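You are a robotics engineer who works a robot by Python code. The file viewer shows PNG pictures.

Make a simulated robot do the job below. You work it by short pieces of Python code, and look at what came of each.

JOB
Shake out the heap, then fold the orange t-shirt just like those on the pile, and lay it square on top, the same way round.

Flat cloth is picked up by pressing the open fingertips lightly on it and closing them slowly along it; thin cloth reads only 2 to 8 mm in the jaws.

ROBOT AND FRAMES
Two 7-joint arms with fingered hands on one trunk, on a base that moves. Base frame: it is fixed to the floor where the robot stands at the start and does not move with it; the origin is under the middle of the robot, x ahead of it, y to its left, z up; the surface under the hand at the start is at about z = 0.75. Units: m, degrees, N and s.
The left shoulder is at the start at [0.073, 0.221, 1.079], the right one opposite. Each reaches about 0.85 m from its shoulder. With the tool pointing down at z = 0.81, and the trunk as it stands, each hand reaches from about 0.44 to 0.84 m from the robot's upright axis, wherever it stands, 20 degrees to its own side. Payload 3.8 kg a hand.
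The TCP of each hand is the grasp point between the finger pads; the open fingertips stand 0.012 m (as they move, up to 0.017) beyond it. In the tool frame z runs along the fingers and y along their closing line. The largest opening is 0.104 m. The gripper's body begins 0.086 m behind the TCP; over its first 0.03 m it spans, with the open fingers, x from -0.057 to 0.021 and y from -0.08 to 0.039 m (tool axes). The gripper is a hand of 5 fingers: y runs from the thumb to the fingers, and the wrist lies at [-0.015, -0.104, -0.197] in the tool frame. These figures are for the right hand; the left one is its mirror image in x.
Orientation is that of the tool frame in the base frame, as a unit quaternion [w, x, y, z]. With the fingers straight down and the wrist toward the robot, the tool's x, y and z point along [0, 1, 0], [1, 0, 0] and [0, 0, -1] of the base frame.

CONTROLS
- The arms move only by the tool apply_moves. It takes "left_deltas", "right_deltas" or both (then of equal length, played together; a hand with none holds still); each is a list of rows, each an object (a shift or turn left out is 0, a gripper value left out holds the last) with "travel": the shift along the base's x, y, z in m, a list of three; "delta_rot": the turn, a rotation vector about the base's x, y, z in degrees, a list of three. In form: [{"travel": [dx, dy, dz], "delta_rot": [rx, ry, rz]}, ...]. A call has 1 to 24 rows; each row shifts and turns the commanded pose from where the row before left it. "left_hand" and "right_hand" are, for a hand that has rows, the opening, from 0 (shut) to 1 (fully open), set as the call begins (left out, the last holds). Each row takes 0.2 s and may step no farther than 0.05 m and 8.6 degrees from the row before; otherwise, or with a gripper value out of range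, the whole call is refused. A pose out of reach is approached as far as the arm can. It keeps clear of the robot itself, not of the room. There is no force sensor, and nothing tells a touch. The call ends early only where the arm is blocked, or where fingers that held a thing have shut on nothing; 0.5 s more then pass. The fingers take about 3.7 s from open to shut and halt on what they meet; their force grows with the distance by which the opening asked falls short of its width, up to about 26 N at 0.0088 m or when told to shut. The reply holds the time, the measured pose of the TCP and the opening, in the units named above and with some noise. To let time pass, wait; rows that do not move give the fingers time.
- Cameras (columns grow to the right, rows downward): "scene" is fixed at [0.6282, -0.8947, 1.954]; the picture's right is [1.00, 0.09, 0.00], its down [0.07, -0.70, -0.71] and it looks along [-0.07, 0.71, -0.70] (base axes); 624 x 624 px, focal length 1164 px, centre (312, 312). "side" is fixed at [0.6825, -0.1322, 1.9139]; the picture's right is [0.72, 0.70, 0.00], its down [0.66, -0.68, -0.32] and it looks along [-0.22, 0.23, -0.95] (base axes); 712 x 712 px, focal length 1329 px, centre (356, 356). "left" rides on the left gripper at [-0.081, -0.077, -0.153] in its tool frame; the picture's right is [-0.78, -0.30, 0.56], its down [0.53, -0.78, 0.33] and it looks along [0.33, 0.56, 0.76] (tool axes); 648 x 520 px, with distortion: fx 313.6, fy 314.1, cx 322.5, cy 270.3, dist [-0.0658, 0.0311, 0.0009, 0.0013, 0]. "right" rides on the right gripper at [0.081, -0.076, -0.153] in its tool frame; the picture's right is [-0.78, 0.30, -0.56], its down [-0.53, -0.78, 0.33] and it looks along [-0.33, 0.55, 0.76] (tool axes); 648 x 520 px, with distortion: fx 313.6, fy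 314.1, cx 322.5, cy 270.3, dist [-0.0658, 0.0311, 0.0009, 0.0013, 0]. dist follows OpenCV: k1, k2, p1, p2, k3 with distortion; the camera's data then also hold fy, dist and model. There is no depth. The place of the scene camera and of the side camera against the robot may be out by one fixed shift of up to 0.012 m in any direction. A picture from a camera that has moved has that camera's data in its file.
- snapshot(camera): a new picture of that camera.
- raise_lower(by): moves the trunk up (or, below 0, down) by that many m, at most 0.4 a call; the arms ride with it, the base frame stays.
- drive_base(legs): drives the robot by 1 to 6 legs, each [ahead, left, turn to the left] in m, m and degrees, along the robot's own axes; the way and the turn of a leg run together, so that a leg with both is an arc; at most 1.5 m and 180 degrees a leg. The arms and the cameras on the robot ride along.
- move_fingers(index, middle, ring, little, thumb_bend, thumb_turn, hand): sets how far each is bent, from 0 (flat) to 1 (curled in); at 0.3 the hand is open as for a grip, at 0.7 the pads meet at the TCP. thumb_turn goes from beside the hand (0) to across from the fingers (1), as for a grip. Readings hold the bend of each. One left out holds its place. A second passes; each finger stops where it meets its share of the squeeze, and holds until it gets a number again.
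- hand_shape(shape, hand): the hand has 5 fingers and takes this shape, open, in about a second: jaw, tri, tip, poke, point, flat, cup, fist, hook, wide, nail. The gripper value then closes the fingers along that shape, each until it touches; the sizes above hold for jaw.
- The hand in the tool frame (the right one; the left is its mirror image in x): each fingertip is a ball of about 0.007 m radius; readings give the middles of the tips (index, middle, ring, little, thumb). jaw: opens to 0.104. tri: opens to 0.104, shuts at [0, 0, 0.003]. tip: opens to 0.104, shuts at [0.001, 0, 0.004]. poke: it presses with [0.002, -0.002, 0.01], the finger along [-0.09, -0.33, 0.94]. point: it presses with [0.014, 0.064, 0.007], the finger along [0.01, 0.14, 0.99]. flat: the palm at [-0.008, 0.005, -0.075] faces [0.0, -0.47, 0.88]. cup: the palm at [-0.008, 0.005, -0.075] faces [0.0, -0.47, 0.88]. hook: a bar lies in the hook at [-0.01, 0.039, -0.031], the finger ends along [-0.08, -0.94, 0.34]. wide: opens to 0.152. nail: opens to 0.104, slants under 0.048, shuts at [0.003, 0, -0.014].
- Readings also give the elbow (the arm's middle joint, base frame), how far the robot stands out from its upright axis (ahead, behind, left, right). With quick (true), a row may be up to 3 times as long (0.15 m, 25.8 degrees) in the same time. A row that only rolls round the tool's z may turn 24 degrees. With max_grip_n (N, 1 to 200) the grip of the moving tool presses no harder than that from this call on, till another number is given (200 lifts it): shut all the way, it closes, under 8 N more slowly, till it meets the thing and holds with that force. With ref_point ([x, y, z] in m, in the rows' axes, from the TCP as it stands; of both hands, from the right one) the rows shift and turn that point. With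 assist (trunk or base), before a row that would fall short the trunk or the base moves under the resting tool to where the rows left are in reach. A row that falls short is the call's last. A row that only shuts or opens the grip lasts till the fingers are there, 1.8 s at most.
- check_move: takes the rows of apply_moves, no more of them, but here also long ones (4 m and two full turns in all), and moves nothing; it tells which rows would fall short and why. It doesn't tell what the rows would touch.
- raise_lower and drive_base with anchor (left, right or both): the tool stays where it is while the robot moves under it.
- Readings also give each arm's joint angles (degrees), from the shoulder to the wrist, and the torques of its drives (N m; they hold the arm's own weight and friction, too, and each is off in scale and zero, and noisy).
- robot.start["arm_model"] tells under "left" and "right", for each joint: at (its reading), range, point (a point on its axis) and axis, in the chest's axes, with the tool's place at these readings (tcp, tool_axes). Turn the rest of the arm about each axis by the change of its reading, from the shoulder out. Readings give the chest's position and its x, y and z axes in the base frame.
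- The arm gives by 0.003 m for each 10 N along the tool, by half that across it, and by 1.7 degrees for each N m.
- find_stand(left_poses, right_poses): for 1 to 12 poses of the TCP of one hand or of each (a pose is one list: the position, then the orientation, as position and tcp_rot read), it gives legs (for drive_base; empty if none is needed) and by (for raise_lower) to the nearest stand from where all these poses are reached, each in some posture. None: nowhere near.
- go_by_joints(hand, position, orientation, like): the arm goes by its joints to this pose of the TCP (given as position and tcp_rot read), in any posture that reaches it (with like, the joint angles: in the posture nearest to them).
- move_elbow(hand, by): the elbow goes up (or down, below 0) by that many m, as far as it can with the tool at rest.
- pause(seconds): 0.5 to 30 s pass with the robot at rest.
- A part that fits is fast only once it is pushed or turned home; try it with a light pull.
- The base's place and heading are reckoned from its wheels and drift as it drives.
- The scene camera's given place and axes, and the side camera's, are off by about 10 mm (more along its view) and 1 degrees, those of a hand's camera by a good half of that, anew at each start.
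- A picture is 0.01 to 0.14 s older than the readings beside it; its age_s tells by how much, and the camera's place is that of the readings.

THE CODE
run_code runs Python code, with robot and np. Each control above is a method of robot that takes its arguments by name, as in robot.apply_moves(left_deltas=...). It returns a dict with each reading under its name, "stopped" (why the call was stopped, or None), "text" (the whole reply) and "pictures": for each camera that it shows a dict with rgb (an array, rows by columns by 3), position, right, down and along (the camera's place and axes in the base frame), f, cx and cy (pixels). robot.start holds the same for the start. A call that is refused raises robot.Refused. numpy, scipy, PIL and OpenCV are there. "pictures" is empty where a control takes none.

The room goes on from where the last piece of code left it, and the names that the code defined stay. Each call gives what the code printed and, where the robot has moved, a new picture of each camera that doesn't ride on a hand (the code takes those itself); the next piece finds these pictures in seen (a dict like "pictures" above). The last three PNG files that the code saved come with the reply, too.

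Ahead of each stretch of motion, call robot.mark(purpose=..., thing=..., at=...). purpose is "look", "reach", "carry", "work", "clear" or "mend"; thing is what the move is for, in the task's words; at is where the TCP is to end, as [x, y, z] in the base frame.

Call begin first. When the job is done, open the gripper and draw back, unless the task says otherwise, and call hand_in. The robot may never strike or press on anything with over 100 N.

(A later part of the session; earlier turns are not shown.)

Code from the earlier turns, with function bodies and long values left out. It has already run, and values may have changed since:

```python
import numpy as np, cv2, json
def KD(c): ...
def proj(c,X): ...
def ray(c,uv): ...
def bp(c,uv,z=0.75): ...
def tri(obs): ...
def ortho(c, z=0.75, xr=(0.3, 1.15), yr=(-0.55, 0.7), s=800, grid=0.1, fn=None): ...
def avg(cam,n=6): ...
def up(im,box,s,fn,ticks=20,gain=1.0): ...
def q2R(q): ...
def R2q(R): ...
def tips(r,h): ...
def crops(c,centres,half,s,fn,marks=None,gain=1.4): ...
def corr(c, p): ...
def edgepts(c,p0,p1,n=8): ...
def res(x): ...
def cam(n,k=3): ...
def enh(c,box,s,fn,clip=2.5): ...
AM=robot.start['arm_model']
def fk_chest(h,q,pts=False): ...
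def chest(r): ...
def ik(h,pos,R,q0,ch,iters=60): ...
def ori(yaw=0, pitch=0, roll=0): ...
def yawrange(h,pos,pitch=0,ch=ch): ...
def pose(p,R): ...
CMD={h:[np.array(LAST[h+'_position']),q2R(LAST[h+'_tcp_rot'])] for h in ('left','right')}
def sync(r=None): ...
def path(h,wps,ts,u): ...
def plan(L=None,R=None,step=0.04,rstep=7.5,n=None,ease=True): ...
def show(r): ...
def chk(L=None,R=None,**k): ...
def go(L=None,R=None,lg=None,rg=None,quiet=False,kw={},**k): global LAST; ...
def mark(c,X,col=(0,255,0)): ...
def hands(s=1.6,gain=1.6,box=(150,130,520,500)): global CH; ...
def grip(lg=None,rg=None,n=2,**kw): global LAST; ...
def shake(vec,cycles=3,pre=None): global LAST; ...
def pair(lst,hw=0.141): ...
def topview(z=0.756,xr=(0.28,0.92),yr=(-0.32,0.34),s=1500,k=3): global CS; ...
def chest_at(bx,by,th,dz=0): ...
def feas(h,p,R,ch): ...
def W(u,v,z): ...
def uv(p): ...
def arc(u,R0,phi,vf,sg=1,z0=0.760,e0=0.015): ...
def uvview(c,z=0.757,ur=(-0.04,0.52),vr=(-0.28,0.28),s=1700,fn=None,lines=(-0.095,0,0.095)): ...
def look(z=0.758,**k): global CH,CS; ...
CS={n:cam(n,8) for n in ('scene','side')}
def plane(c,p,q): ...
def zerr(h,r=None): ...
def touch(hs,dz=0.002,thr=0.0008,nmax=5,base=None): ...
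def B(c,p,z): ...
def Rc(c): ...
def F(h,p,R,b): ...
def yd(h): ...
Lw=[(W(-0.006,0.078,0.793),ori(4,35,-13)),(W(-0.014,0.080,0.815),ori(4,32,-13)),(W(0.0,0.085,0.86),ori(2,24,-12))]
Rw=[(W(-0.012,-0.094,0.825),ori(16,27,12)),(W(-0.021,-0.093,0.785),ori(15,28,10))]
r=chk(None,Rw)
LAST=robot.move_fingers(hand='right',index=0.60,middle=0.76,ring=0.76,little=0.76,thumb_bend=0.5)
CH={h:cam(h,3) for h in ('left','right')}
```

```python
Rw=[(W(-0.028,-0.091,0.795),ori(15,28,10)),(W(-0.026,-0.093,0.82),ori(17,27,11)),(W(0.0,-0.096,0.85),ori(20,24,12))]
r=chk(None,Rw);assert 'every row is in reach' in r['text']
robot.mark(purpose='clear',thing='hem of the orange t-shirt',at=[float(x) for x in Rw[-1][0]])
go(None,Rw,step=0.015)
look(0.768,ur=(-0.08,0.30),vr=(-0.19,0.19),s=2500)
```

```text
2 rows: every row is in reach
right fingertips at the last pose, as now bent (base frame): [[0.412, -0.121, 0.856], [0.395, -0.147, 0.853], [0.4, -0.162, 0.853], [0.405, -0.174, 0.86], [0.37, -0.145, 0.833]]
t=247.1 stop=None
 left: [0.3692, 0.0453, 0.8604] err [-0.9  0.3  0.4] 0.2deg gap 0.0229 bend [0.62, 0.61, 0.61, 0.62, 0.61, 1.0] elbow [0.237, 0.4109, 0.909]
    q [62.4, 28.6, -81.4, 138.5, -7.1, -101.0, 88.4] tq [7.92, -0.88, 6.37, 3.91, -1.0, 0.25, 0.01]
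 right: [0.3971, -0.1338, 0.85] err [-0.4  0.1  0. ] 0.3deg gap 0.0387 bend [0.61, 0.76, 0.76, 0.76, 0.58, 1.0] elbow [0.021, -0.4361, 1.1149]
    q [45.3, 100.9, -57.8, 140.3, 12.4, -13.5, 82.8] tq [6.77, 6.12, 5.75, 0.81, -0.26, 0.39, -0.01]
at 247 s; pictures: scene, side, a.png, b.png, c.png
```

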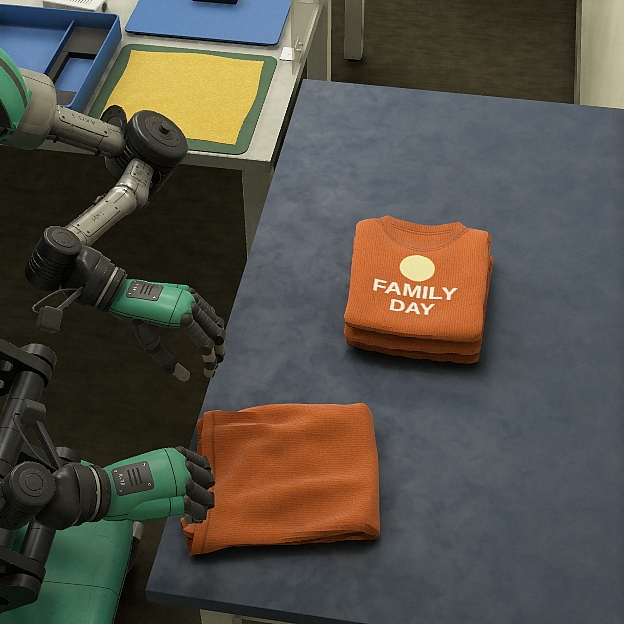

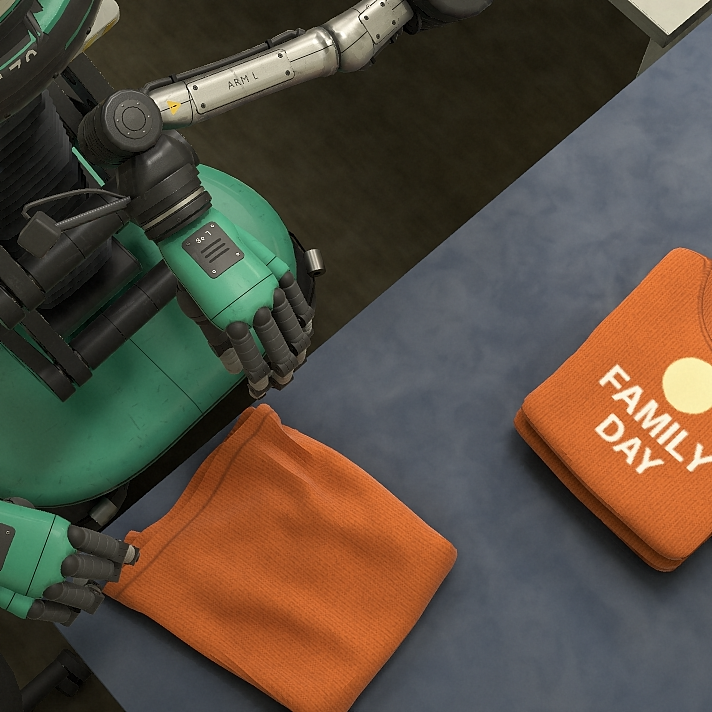

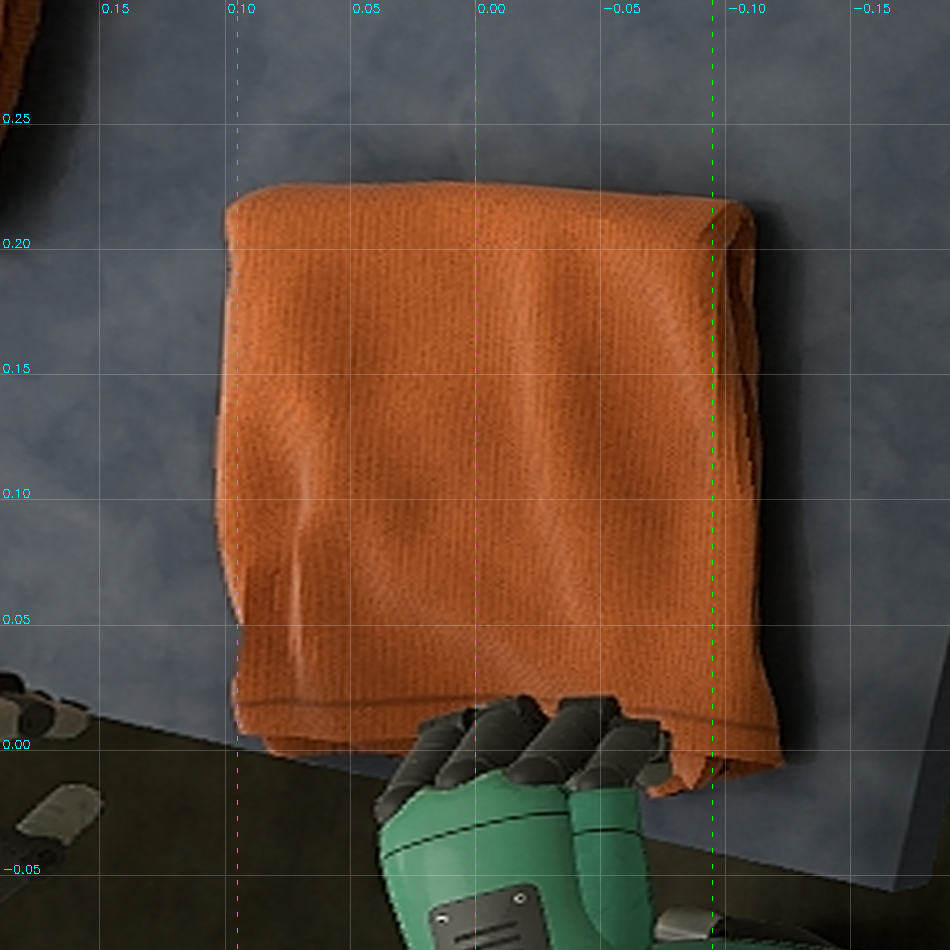

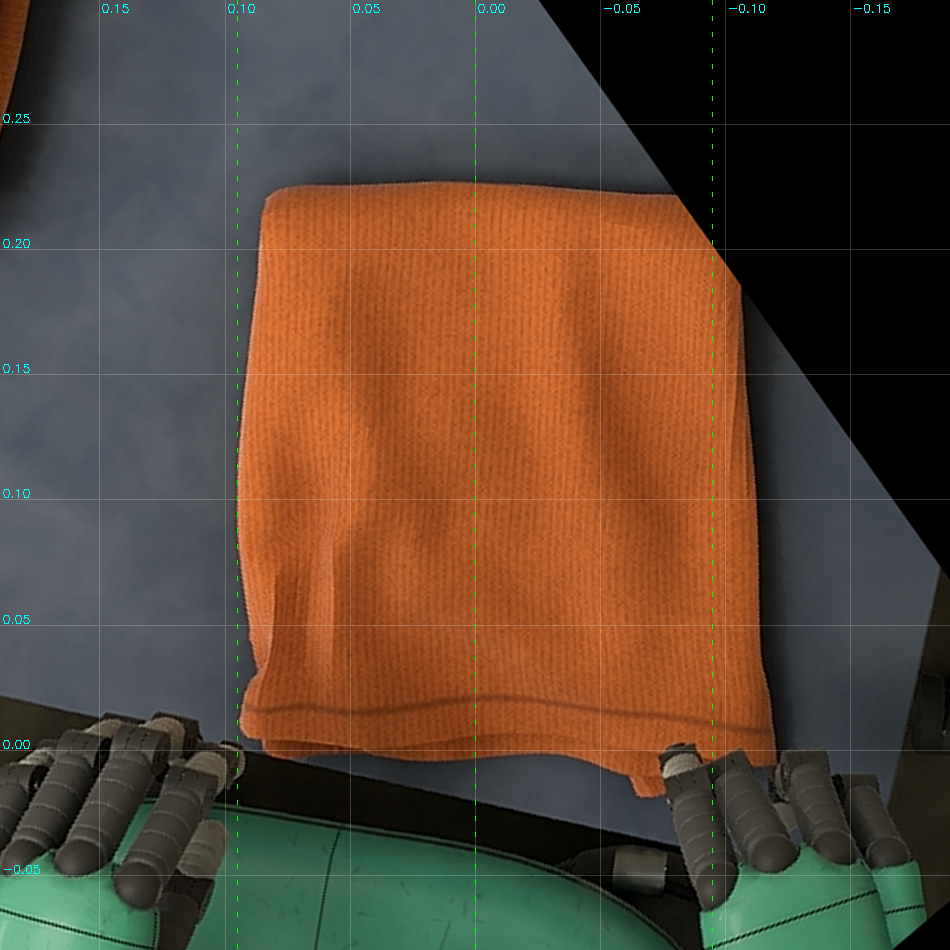

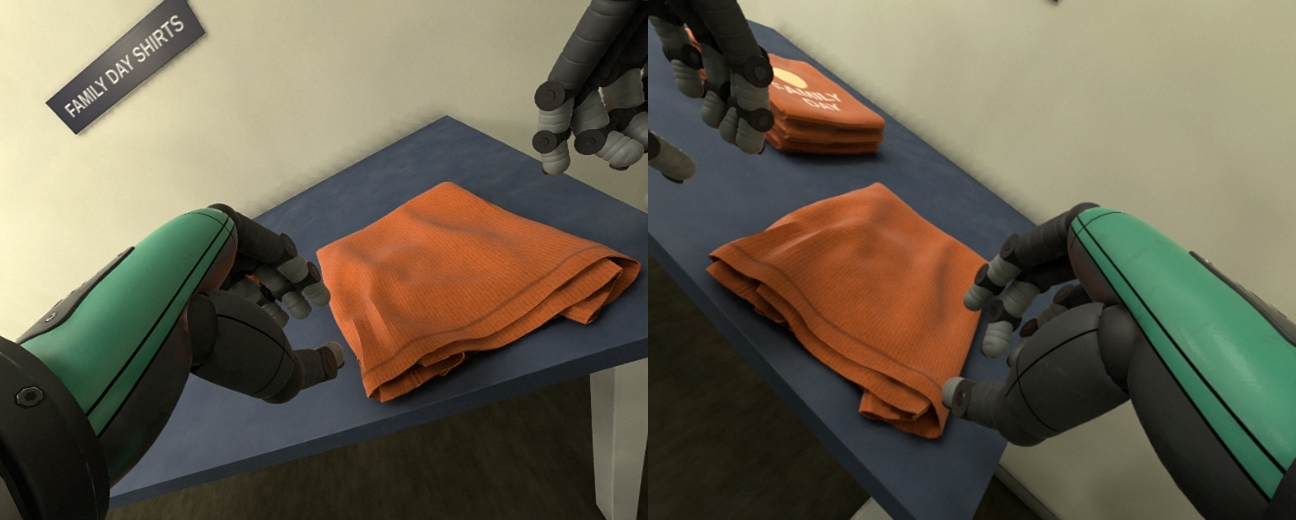

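```python
for n,f in (('scene','a.png'),('side','b.png')):
    ortho(CS[n],0.808,(0.50,0.80),(0.14,0.46),s=2900,grid=0.02,fn=f)
print(LAST['chest position'],LAST['robot x, y, heading'],chest_at(*LAST['robot x, y, heading'])[0])
import itertools,time
def okbase(bx,by,th):
    if np.hypot(bx-0.262,by+0.265)<0.385: return False
    c,s=np.cos(np.radians(th)),np.sin(np.radians(th))
    for a,b in ((0.185,0.135),(0.185,-0.135)):
        x=bx+a*c-b*s;y=by+a*s+b*c
        if x>0.362+0.067*y-0.025: return False
    return True
def marg(h,q):
    lim=np.array(AM[h]['range']);return np.minimum(q-lim[:,0],lim[:,1]-q).min()
t0=time.time()
seq=[(0.44,1.05,25),(0.30,0.96,28),(0.197,0.835,30)]
for b in [(0.10,0.10,20),(0.10,0.10,40),(0.10,0.10,55),(0.10,0.2,30),(0.05,0.07,40),(0.12,0.3,10)]:
    out=[]
    for yl in (45,60,75):
        out.append([ (lambda r:(int(r[1]*1000),int(r[0][5])))(feas('left',[0.565,y,z],ori(yl,p,-8),chest_at(*b))) for y,z,p in seq])
    o2=[(lambda r:(int(r[1]*1000),int(r[0][5])))(feas('right',[0.72,y,z],ori(90,p,8),chest_at(*b))) for y,z,p in seq]
    print(b,okbase(*b),'L',out,'R',o2)
print(time.time()-t0)
```

```text
[-0.0121, 0.0761, 1.0887] [-0.0457, 0.08, -0.3] [-0.0152266   0.07484037  1.0885    ]
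(0.1, 0.1, 20) True L [[(0, -109), (0, -111), (0, -109)], [(0, -111), (0, -109), (0, -110)], [(0, -110), (0, -111), (9, -112)]] R [(15, -68), (0, -69), (0, -67)]
(0.1, 0.1, 40) True L [[(0, -99), (0, -108), (0, -105)], [(0, -109), (0, -110), (11, -112)], [(0, -110), (0, -110), (53, -112)]] R [(0, -46), (0, 46), (0, 44)]
(0.1, 0.1, 55) True L [[(0, -90), (0, -98), (56, -93)], [(0, -102), (15, -104), (83, -104)], [(0, -108), (44, -112), (100, -112)]] R [(0, 44), (0, 41), (0, 46)]
(0.1, 0.2, 30) True L [[(0, -111), (0, -108), (7, -112)], [(0, -110), (0, -110), (48, -112)], [(0, -110), (20, -112), (90, -112)]] R [(0, 47), (0, 54), (0, 55)]
(0.05, 0.07, 40) True L [[(0, -90), (0, -98), (0, -96)], [(0, -102), (0, -109), (33, -109)], [(0, -108), (0, -108), (51, -112)]] R [(0, -72), (0, 52), (0, 51)]
(0.12, 0.3, 10) True L [[(0, -109), (0, -110), (25, -112)], [(0, -110), (0, -111), (69, -112)], [(0, -111), (20, -112), (99, -112)]] R [(0, -79), (0, 60), (0, 69)]
3.6202940940856934
at 247 s; pictures: a.png, b.png
```

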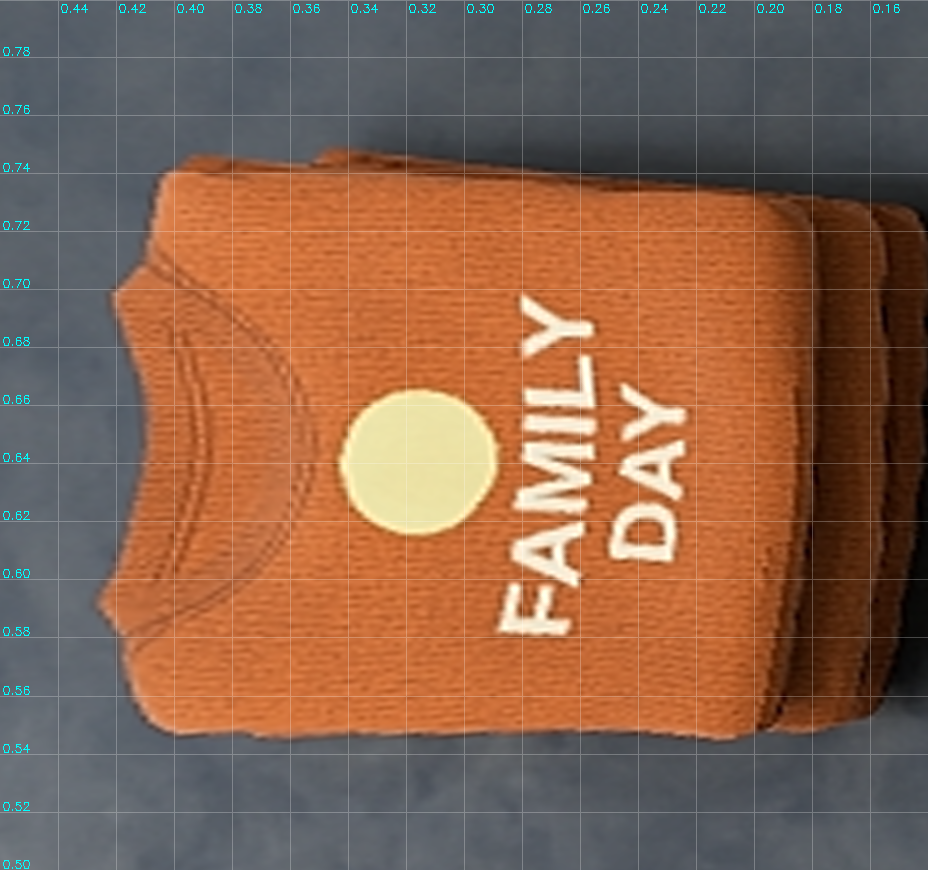

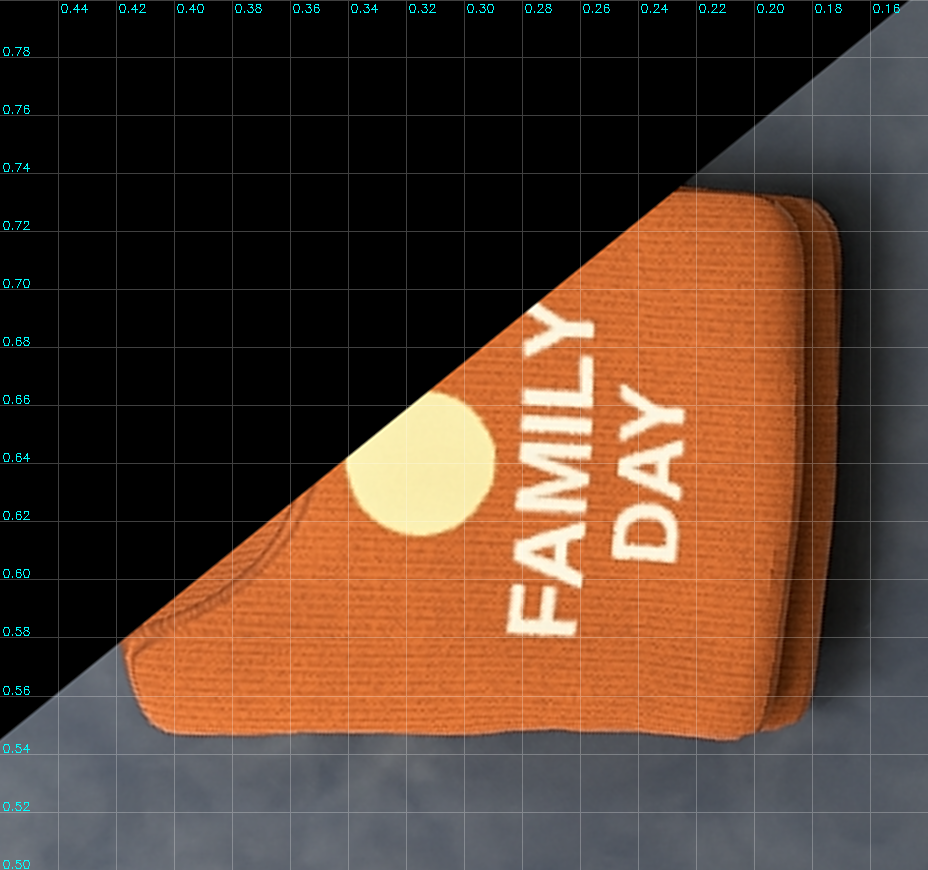

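```python
rng=np.random.default_rng(0)
def best(h,p,R,ch,n=7):
    out=[]
    seeds=[[80,20,-60,70,60,-60,-30],[95,20,-90,80,90,-70,-30],[70,50,-90,80,0,-70,60],[60,30,-90,90,-30,-80,90],[90,10,-60,80,-30,-80,120],[100,60,-110,80,-40,-70,120],[70,20,-40,70,20,-90,60]]
    for q0 in seeds[:n]:
        q,e,el=ik(h,p,R,q0,ch,80)
        if e<1e-3: out.append((marg(h,q),q,el))
    if not out: return None
    return max(out,key=lambda t:t[0])
def fmt(r): return '--' if r is None else f'{r[0]:.0f}/{r[1][5]:.0f}'
t0=time.time()
for b in [(0.10,0.10,10),(0.10,0.10,25),(0.06,0.07,25),(0.10,0.10,35)]:
  for dz in (0,0.18):
    ch=chest_at(*b,dz)
    L={yl:[fmt(best('left',[0.565,y,z],ori(yl,p,-8),ch)) for y,z,p in seq] for yl in (50,70)}
    Rr=[fmt(best('right',[0.72,y,z],ori(90,p,8),ch)) for y,z,p in seq]
    pk=[fmt(best('left',W(0.224,0.066,0.765),ori(a,0,0),ch)) for a in (0,30)]+[fmt(best('right',W(0.22,-0.085,0.765),ori(a,0,0),ch)) for a in (20,45)]
    print(b,dz,'L',L,'R',Rr,'pick',pk)
print(time.time()-t0)
```

```text
(0.1, 0.1, 10) 0 L {50: ['10/-105', '6/-109', '6/-109'], 70: ['5/-110', '5/-110', '4/-111']} R ['--', '33/57', '48/59'] pick ['32/-80', '17/-98', '18/-48', '25/-37']
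(0.1, 0.1, 10) 0.18 L {50: ['10/-101', '11/-104', '21/-94'], 70: ['4/-111', '5/-110', '7/-108']} R ['--', '--', '--'] pick ['27/-65', '16/-82', '41/-36', '48/-15']
(0.1, 0.1, 25) 0 L {50: ['15/-100', '5/-110', '7/-108'], 70: ['5/-110', '5/-110', '--']} R ['26/-65', '47/-68', '65/50'] pick ['14/-75', '3/-92', '9/-41', '17/-22']
(0.1, 0.1, 25) 0.18 L {50: ['21/-94', '18/-97', '19/-96'], 70: ['6/-109', '5/-110', '5/-110']} R ['30/48', '57/45', '42/65'] pick ['9/-58', '--', '33/-29', '40/-8']
(0.06, 0.07, 25) 0 L {50: ['23/-92', '5/-110', '11/-104'], 70: ['4/-111', '5/-110', '3/-112']} R ['--', '48/54', '56/58'] pick ['15/-69', '4/-89', '16/-45', '23/-29']
(0.06, 0.07, 25) 0.18 L {50: ['29/-86', '24/-91', '20/-94'], 70: ['9/-106', '9/-106', '4/-104']} R ['--', '29/57', '--'] pick ['7/-51', '--', '39/-32', '46/-9']
(0.1, 0.1, 35) 0 L {50: ['20/-95', '7/-108', '9/-105'], 70: ['6/-109', '6/-109', '--']} R ['50/-60', '51/-64', '59/49'] pick ['--', '--', '6/-34', '14/-25']
(0.1, 0.1, 35) 0.18 L {50: ['25/-90', '24/-91', '11/-90'], 70: ['7/-108', '8/-107', '--']} R ['47/-48', '68/42', '56/57'] pick ['--', '--', '30/-31', '33/-11']
6.580473899841309
at 247 s; pictures: none, as the robot has not moved
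```

```python
RL=ori(-3,-4,-4);RR=ori(29,-4,4)
pL=W(0.226,0.063,0.786);pR=W(0.221,-0.080,0.786)
Lw=[(W(0.15,0.07,0.845),ori(-2,6,-7)),(W(0.222,0.064,0.815),RL),(pL,RL)]
Rw=[(W(0.15,-0.086,0.845),ori(26,6,7)),(W(0.217,-0.081,0.815),RR),(pR,RR)]
o=plan(Lw,Rw,step=0.03)
d=[np.linalg.norm(o['left'][1][i]+o['left'][2][i].apply([-0.081,-0.077,-0.153])-o['right'][1][i]-o['right'][2][i].apply([0.081,-0.076,-0.153])) for i in range(len(o['left'][1]))]
print(np.round(d,3))
r=chk(Lw,Rw,step=0.03);assert 'every row is in reach' in r['text'] and min(d)>0.055
robot.mark(purpose='reach',thing='folded orange t-shirt, at its fold',at=[float(x) for x in W(0.221,-0.080,0.765)])
go(Lw,Rw,lg=0.33,rg=0.33,step=0.03)
hands()
for h in ('left','right'): print([uv(t)+(round(float(t[2]),4),) for t in tips(LAST,h)])
```

```text
[0.131 0.124 0.116 0.106 0.095 0.083 0.069 0.056 0.047 0.046]
9 rows: every row is in reach
left fingertips at the last pose, as now bent (base frame): [[0.613, 0.051, 0.781], [0.614, 0.068, 0.78], [0.616, 0.084, 0.783], [0.619, 0.1, 0.794], [0.575, 0.059, 0.785]]
right fingertips at the last pose, as now bent (base frame): [[0.626, -0.07, 0.781], [0.614, -0.096, 0.793], [0.622, -0.11, 0.796], [0.631, -0.119, 0.804], [0.584, -0.103, 0.785]]
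Traceback (most recent call last):
  File "code97", line 8, in <module>
    r=chk(Lw,Rw,step=0.03);assert 'every row is in reach' in r['text'] and min(d)>0.055
                                  ^^^^^^^^^^^^^^^^^^^^^^^^^^^^^^^^^^^^^^^^^^^^^^^^^^^^^
AssertionError
at 247 s; pictures: scene, side
```

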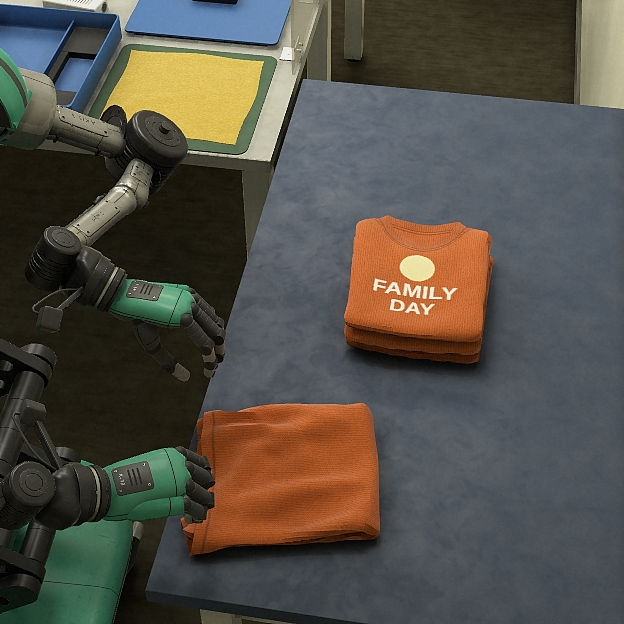

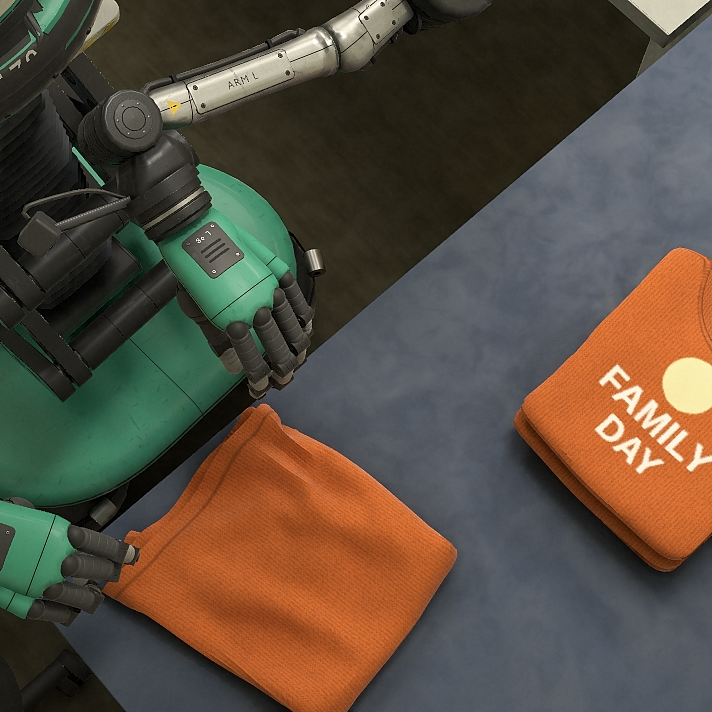

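```python
RL=ori(-11,-3,-5);RR=ori(29,-3,5)
pL=W(0.225,0.060,0.786);pR=W(0.221,-0.080,0.786)
Lw=[(W(0.15,0.07,0.845),ori(-7,6,-7)),(W(0.222,0.062,0.815),RL),(pL,RL)]
Rw=[(W(0.15,-0.086,0.845),ori(26,6,7)),(W(0.217,-0.081,0.815),RR),(pR,RR)]
def camd(Lw,Rw,**k):
    o=plan(Lw,Rw,**k)
    return np.array([np.linalg.norm(o['left'][1][i]+o['left'][2][i].apply([-0.081,-0.077,-0.153])-o['right'][1][i]-o['right'][2][i].apply([0.081,-0.076,-0.153])) for i in range(len(o['left'][1]))])
d=camd(Lw,Rw,step=0.03);print(np.round(d,3))
r=chk(Lw,Rw,step=0.03);assert 'every row is in reach' in r['text'] and min(d)>0.055
robot.mark(purpose='reach',thing='folded orange t-shirt, at its fold',at=[float(x) for x in W(0.221,-0.080,0.765)])
go(Lw,Rw,lg=0.33,rg=0.33,step=0.03)
hands()
for h in ('left','right'): print([uv(t)+(round(float(t[2]),4),) for t in tips(LAST,h)])
```

```text
[0.131 0.126 0.12  0.112 0.102 0.092 0.081 0.069 0.063 0.06 ]
9 rows: every row is in reach
left fingertips at the last pose, as now bent (base frame): [[0.611, 0.045, 0.782], [0.614, 0.062, 0.78], [0.619, 0.077, 0.783], [0.624, 0.094, 0.793], [0.575, 0.058, 0.784]]
right fingertips at the last pose, as now bent (base frame): [[0.627, -0.07, 0.782], [0.614, -0.096, 0.793], [0.622, -0.11, 0.795], [0.631, -0.119, 0.803], [0.584, -0.103, 0.785]]
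t=249.8 stop=None
 left: [0.5953, 0.0544, 0.7857] err [-1.   0.1 -0.3] 0.1deg gap 0.0337 bend [0.57, 0.57, 0.57, 0.57, 0.57, 1.0] elbow [0.289, 0.348, 0.958]
    q [75.4, 15.4, -65.8, 75.4, 40.4, -69.4, 45.5] tq [14.64, -1.52, 7.41, 3.86, -0.48, 0.46, 0.03]
 right: [0.6127, -0.0843, 0.7859] err [-0.9  0.4 -0.1] 0.2deg gap 0.0346 bend [0.57, 0.57, 0.57, 0.57, 0.57, 1.0] elbow [0.2461, -0.291, 0.953]
    q [68.7, 34.3, -50.8, 75.0, 63.3, -64.6, 0.3] tq [17.45, 1.75, 6.85, 3.63, 0.16, 0.81, -0.09]
[(0.244, 0.0467, 0.7807), (0.2494, 0.0618, 0.7789), (0.2564, 0.0767, 0.7822), (0.2636, 0.0932, 0.7926), (0.2006, 0.0691, 0.7833)]
[(0.2403, -0.0659, 0.7818), (0.246, -0.0813, 0.7802), (0.2519, -0.096, 0.7822), (0.2608, -0.1109, 0.7925), (0.1967, -0.0882, 0.7839)]
at 250 s; pictures: scene, side, a.png, b.png
```

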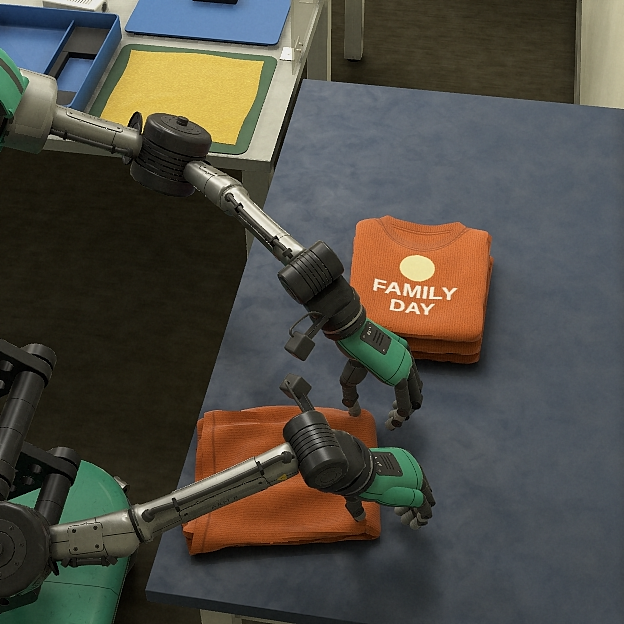

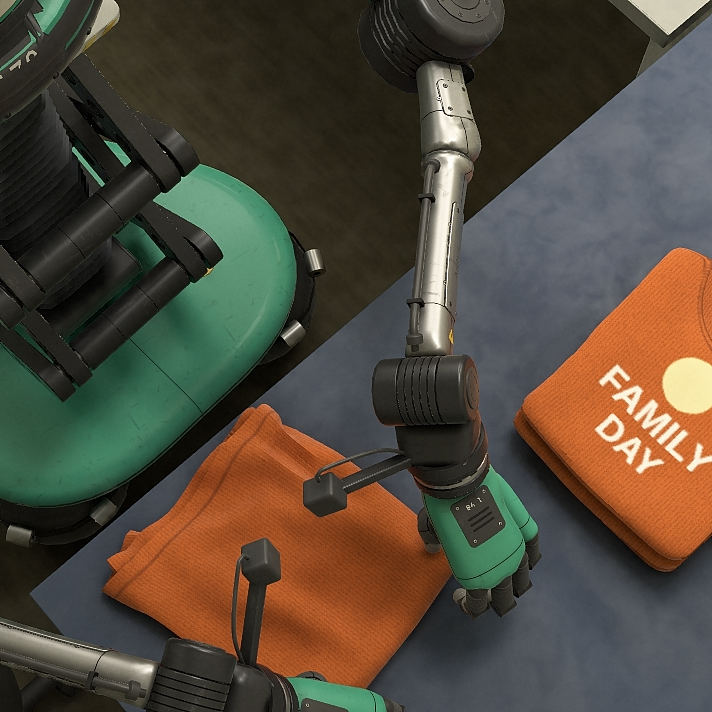

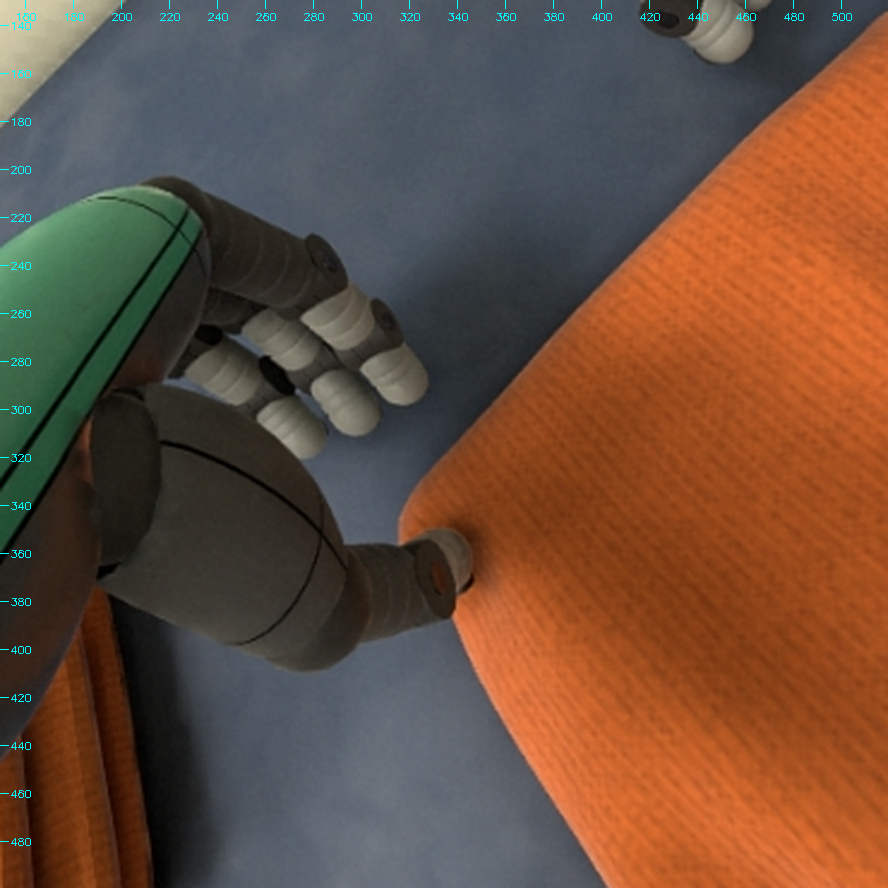

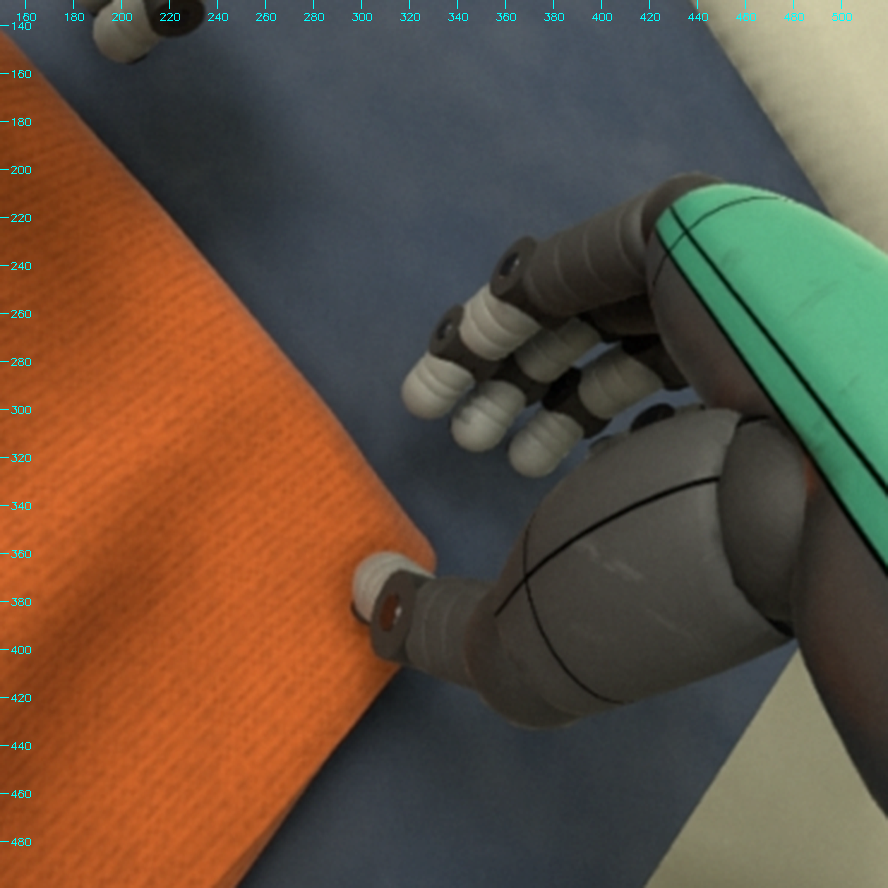

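```python
b0={h:zerr(h) for h in ('left','right')}
go([(W(0.225,0.057,0.770),ori(-12,-4,-5))],[(W(0.221,-0.076,0.768),ori(30,-4,5))],n=3,quiet=True)
print({h:round(float(zerr(h)-b0[h])*1000,1) for h in b0},LAST['left_joint torques'],LAST['right_joint torques'])
touch(['left','right'],dz=0.002,nmax=4,base=b0,thr=0.0013)
hands()
for h in ('left','right'): print([uv(t)+(round(float(t[2]),4),) for t in tips(LAST,h)])
```

```text
{'left': 0.9, 'right': 0.2} [14.14, -0.97, 7.01, 3.89, -0.47, 0.44, 0.05] [16.77, 1.79, 6.21, 3.67, 0.11, 0.79, -0.06]
left 0.768 1.3 [13.81, -1.67, 6.73, 3.3, -0.32, 0.37, 0.0] [0.57, 0.57, 0.57, 0.57, 0.57, 1.0]
right 0.766 0.4 [17.22, 0.99, 6.15, 3.26, 0.09, 0.72, -0.12] [0.57, 0.57, 0.57, 0.57, 0.57, 1.0]
right 0.764 1.8 [16.37, 0.73, 5.77, 2.69, 0.07, 0.4, -0.14] [0.57, 0.57, 0.57, 0.57, 0.57, 1.0]
[(0.2436, 0.0436, 0.7635), (0.2492, 0.0586, 0.7616), (0.2564, 0.0734, 0.7649), (0.264, 0.0898, 0.7752), (0.2008, 0.0655, 0.7692)]
[(0.2404, -0.0616, 0.7612), (0.2462, -0.077, 0.7595), (0.2523, -0.0916, 0.7616), (0.2616, -0.1064, 0.7718), (0.1971, -0.0845, 0.7642)]
at 252 s; pictures: scene, side, a.png, b.png
```

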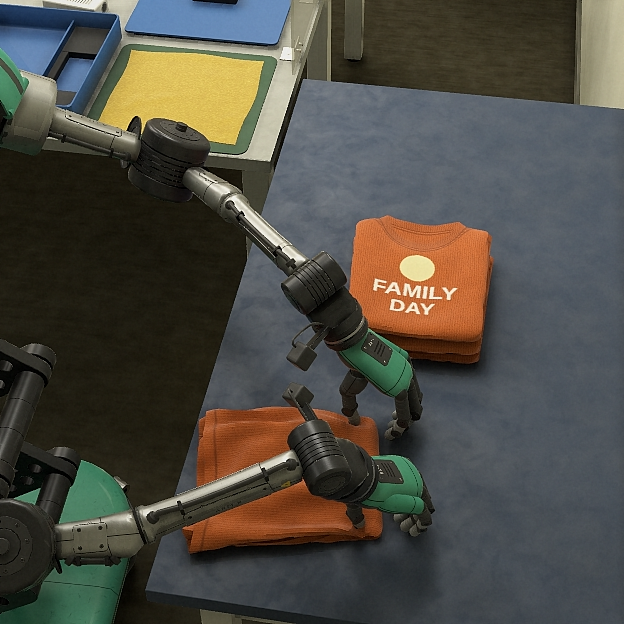

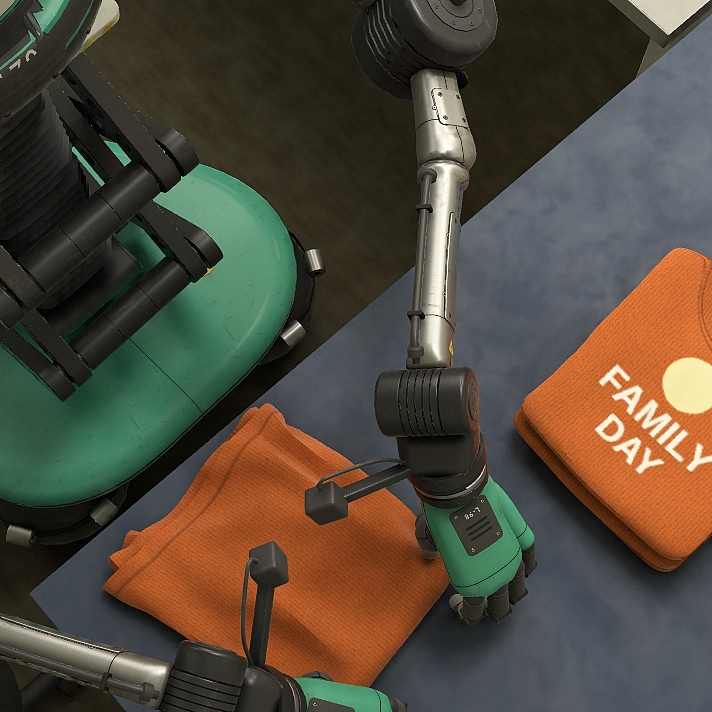

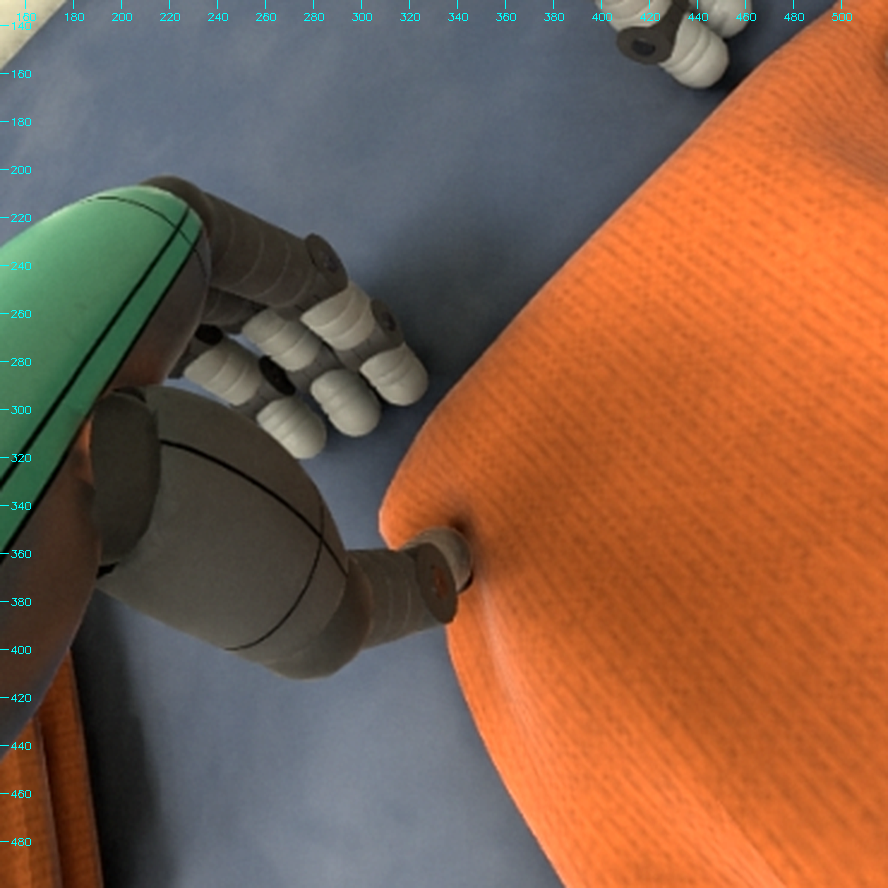

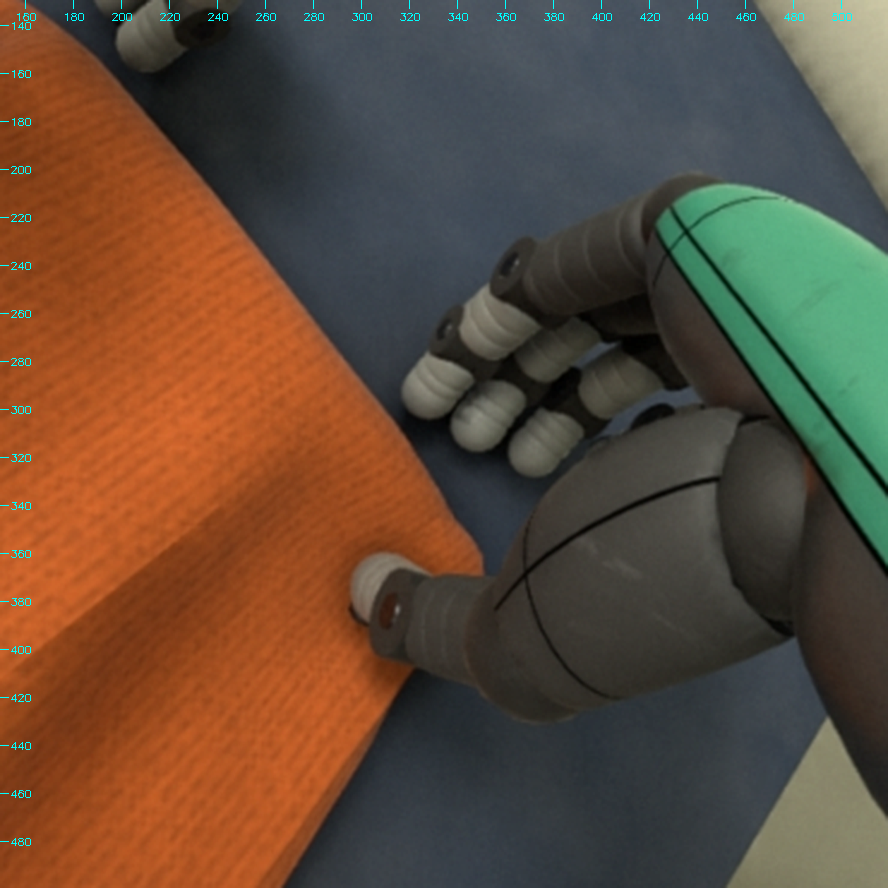

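```python
go([(CMD['left'][0]-0.009*yd('left')-[0,0,0.0012],None)],[(CMD['right'][0]-0.009*yd('right'),None)],lg=0,rg=0,n=7,ease=False,quiet=True);grip(0,0,n=2)
robot.mark(purpose='carry',thing='folded orange t-shirt onto the pile',at=[0.72,0.197,0.835])
print(uv(CMD['left'][0]),uv(CMD['right'][0]))
go([(W(0.214,0.061,0.79),ori(-11,-2,-6)),(W(0.205,0.062,0.83),ori(-9,3,-8))],[(W(0.210,-0.080,0.788),ori(29,-2,6)),(W(0.201,-0.082,0.828),ori(27,3,8))],step=0.015)
hands(box=(60,60,590,520),s=1.15)
```

```text
t=255.0 stop=None
 left: [0.5863, 0.053, 0.7686] err [-1.7 -0.2  1.8] 0.4deg gap 0.0 bend [0.67, 0.74, 0.72, 0.72, 0.7, 1.0] elbow [0.2851, 0.3491, 0.949]
    q [73.5, 15.6, -66.1, 75.8, 39.9, -68.4, 45.2] tq [11.91, -0.63, 5.82, 3.18, -0.4, 0.05, -0.04]
 right: [0.6047, -0.0843, 0.7671] err [-0.5  0.9  3.1] 0.5deg gap 0.0 bend [0.66, 0.7, 0.72, 0.72, 0.7, 1.0] elbow [0.2421, -0.292, 0.9458]
    q [66.8, 34.4, -51.1, 75.0, 63.2, -63.5, -0.8] tq [14.91, 1.89, 5.55, 2.69, -0.19, 0.5, -0.17]
(0.2166, 0.0602) (0.2126, -0.0793)
t=256.6 stop=None
 left: [0.5745, 0.0532, 0.83] err [-1.8 -0.1  0. ] 0.1deg gap 0.0 bend [0.67, 0.74, 0.72, 0.72, 0.71, 1.0] elbow [0.282, 0.378, 0.958]
    q [74.7, 21.4, -64.6, 89.9, 36.6, -71.9, 54.5] tq [14.2, -0.89, 8.14, 3.14, -0.54, 0.41, -0.06]
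 right: [0.5937, -0.0891, 0.8284] err [-0.4  0.6  0.4] 0.2deg gap 0.0 bend [0.65, 0.71, 0.72, 0.72, 0.7, 1.0] elbow [0.2221, -0.3251, 0.9561]
    q [65.6, 42.0, -47.0, 87.4, 65.7, -62.6, 6.7] tq [17.31, 2.07, 7.4, 2.44, 0.07, 0.8, -0.09]
at 257 s; pictures: scene, side, a.png, b.png
```

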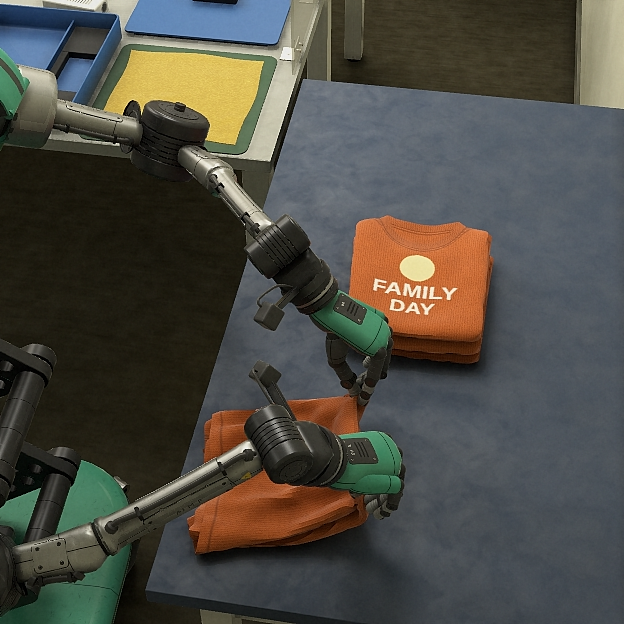

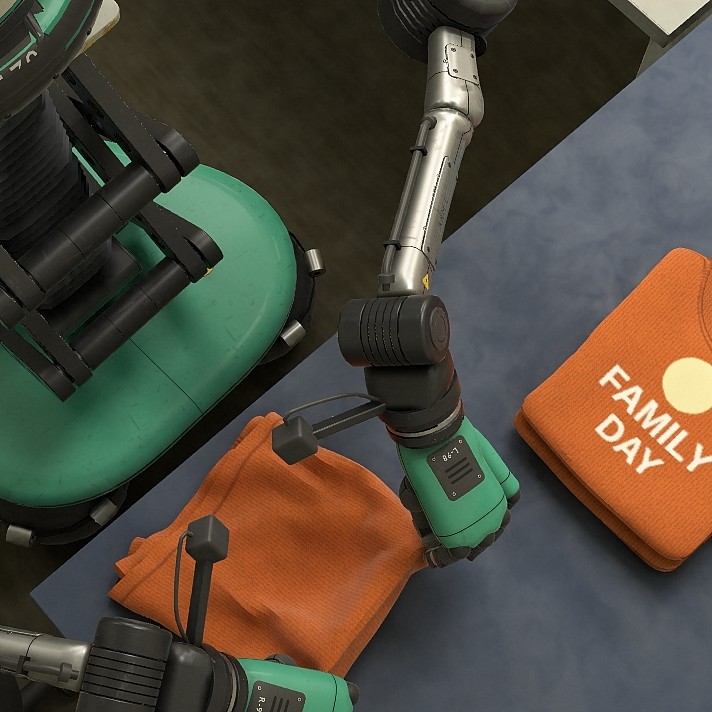

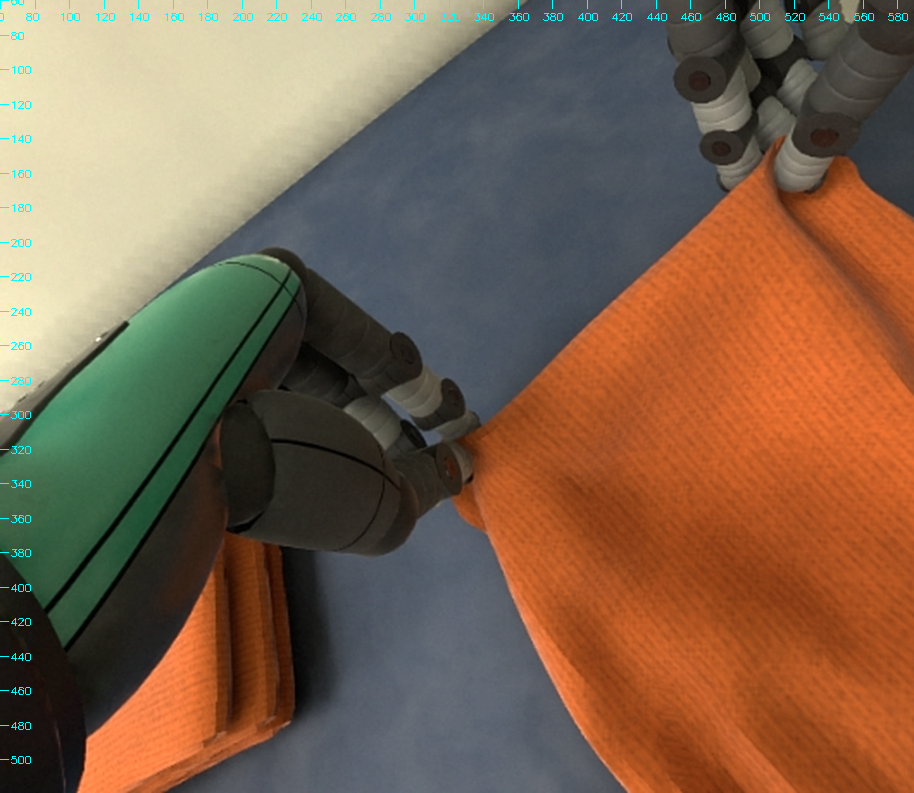

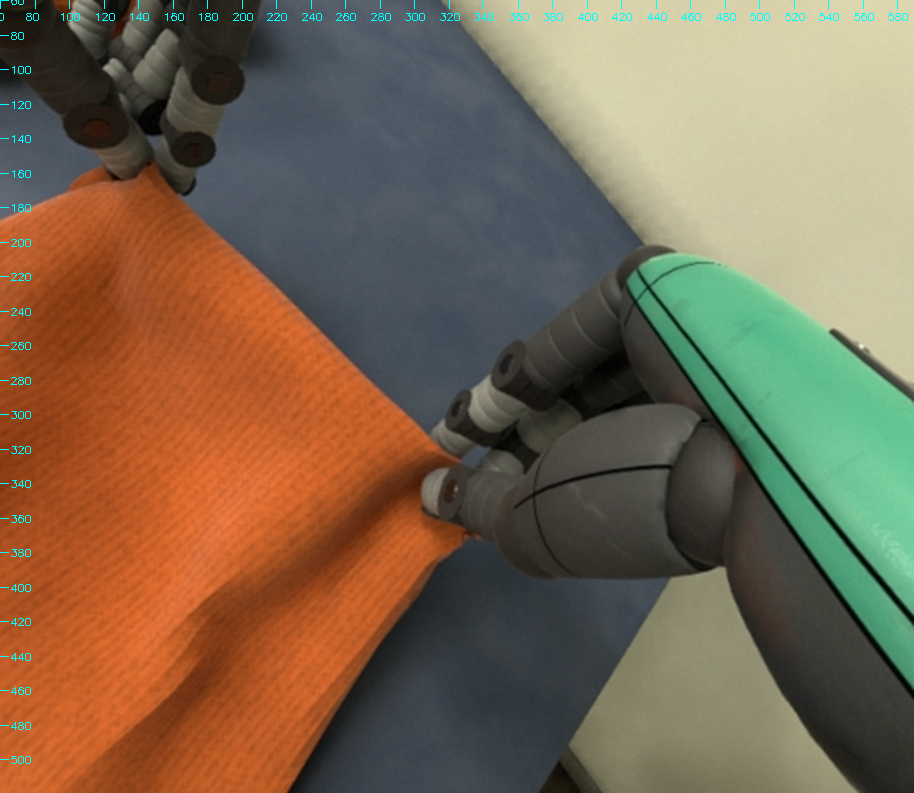

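```python
Lw=[(W(0.19,0.062,0.87),ori(-10,8,-9)),(W(0.17,0.062,0.905),ori(-12,12,-9))]
Rw=[(W(0.186,-0.082,0.87),ori(24,8,9)),(W(0.166,-0.082,0.905),ori(20,12,9))]
print(np.round(camd(Lw,Rw),3))
r=chk(Lw,Rw);assert 'every row is in reach' in r['text']
go(Lw,Rw,step=0.018,quiet=True)
r=robot.raise_lower(by=0.16);LAST=r;sync(r);print(r['stopped']);show(r)
print(LAST['chest position'],LAST['chest axes'],LAST['stands out'],uv(CMD['left'][0]),uv(CMD['right'][0]))
hands(box=(60,60,590,520),s=1.15)
CS={n:cam(n,2) for n in ('scene','side')};up(CS['scene']['rgb'],(180,180,480,480),3,'c.png',gain=1.3)
```

```text
[0.084 0.091 0.095 0.096]
3 rows: every row is in reach
left fingertips at the last pose, as now bent (base frame): [[0.546, 0.039, 0.903], [0.535, 0.06, 0.902], [0.547, 0.074, 0.9], [0.549, 0.092, 0.91], [0.537, 0.048, 0.904]]
right fingertips at the last pose, as now bent (base frame): [[0.565, -0.085, 0.903], [0.567, -0.106, 0.899], [0.568, -0.12, 0.901], [0.574, -0.136, 0.911], [0.552, -0.095, 0.9]]
None
t=260.8 stop=None
 left: [0.5408, 0.048, 1.0632] err [0. 0. 0.] 0.0deg gap 0.0 bend [0.67, 0.74, 0.72, 0.72, 0.71, 1.0] elbow [0.2151, 0.3449, 1.086]
    q [53.6, 13.7, -44.5, 94.0, 23.6, -75.6, 39.8] tq [13.6, -1.32, 6.63, 5.11, -0.49, 0.61, 0.05]
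 right: [0.5597, -0.0949, 1.0634] err [0. 0. 0.] 0.0deg gap 0.0 bend [0.65, 0.71, 0.72, 0.72, 0.7, 1.0] elbow [0.1649, -0.3189, 1.11]
    q [49.8, 39.6, -33.0, 93.8, 56.4, -64.7, 12.4] tq [16.81, 3.3, 7.14, 3.6, -0.04, 0.95, -0.06]
[-0.0619, 0.0761, 1.2535] [[0.9988, -0.0037, -0.048], [0.0037, 1.0, 0.0001], [0.048, -0.0003, 0.9988]] [0.65, 0.38, 0.34, 0.47] (0.1691, 0.0621) (0.1662, -0.082)
at 262 s; pictures: scene, side, a.png, b.png, c.png
```

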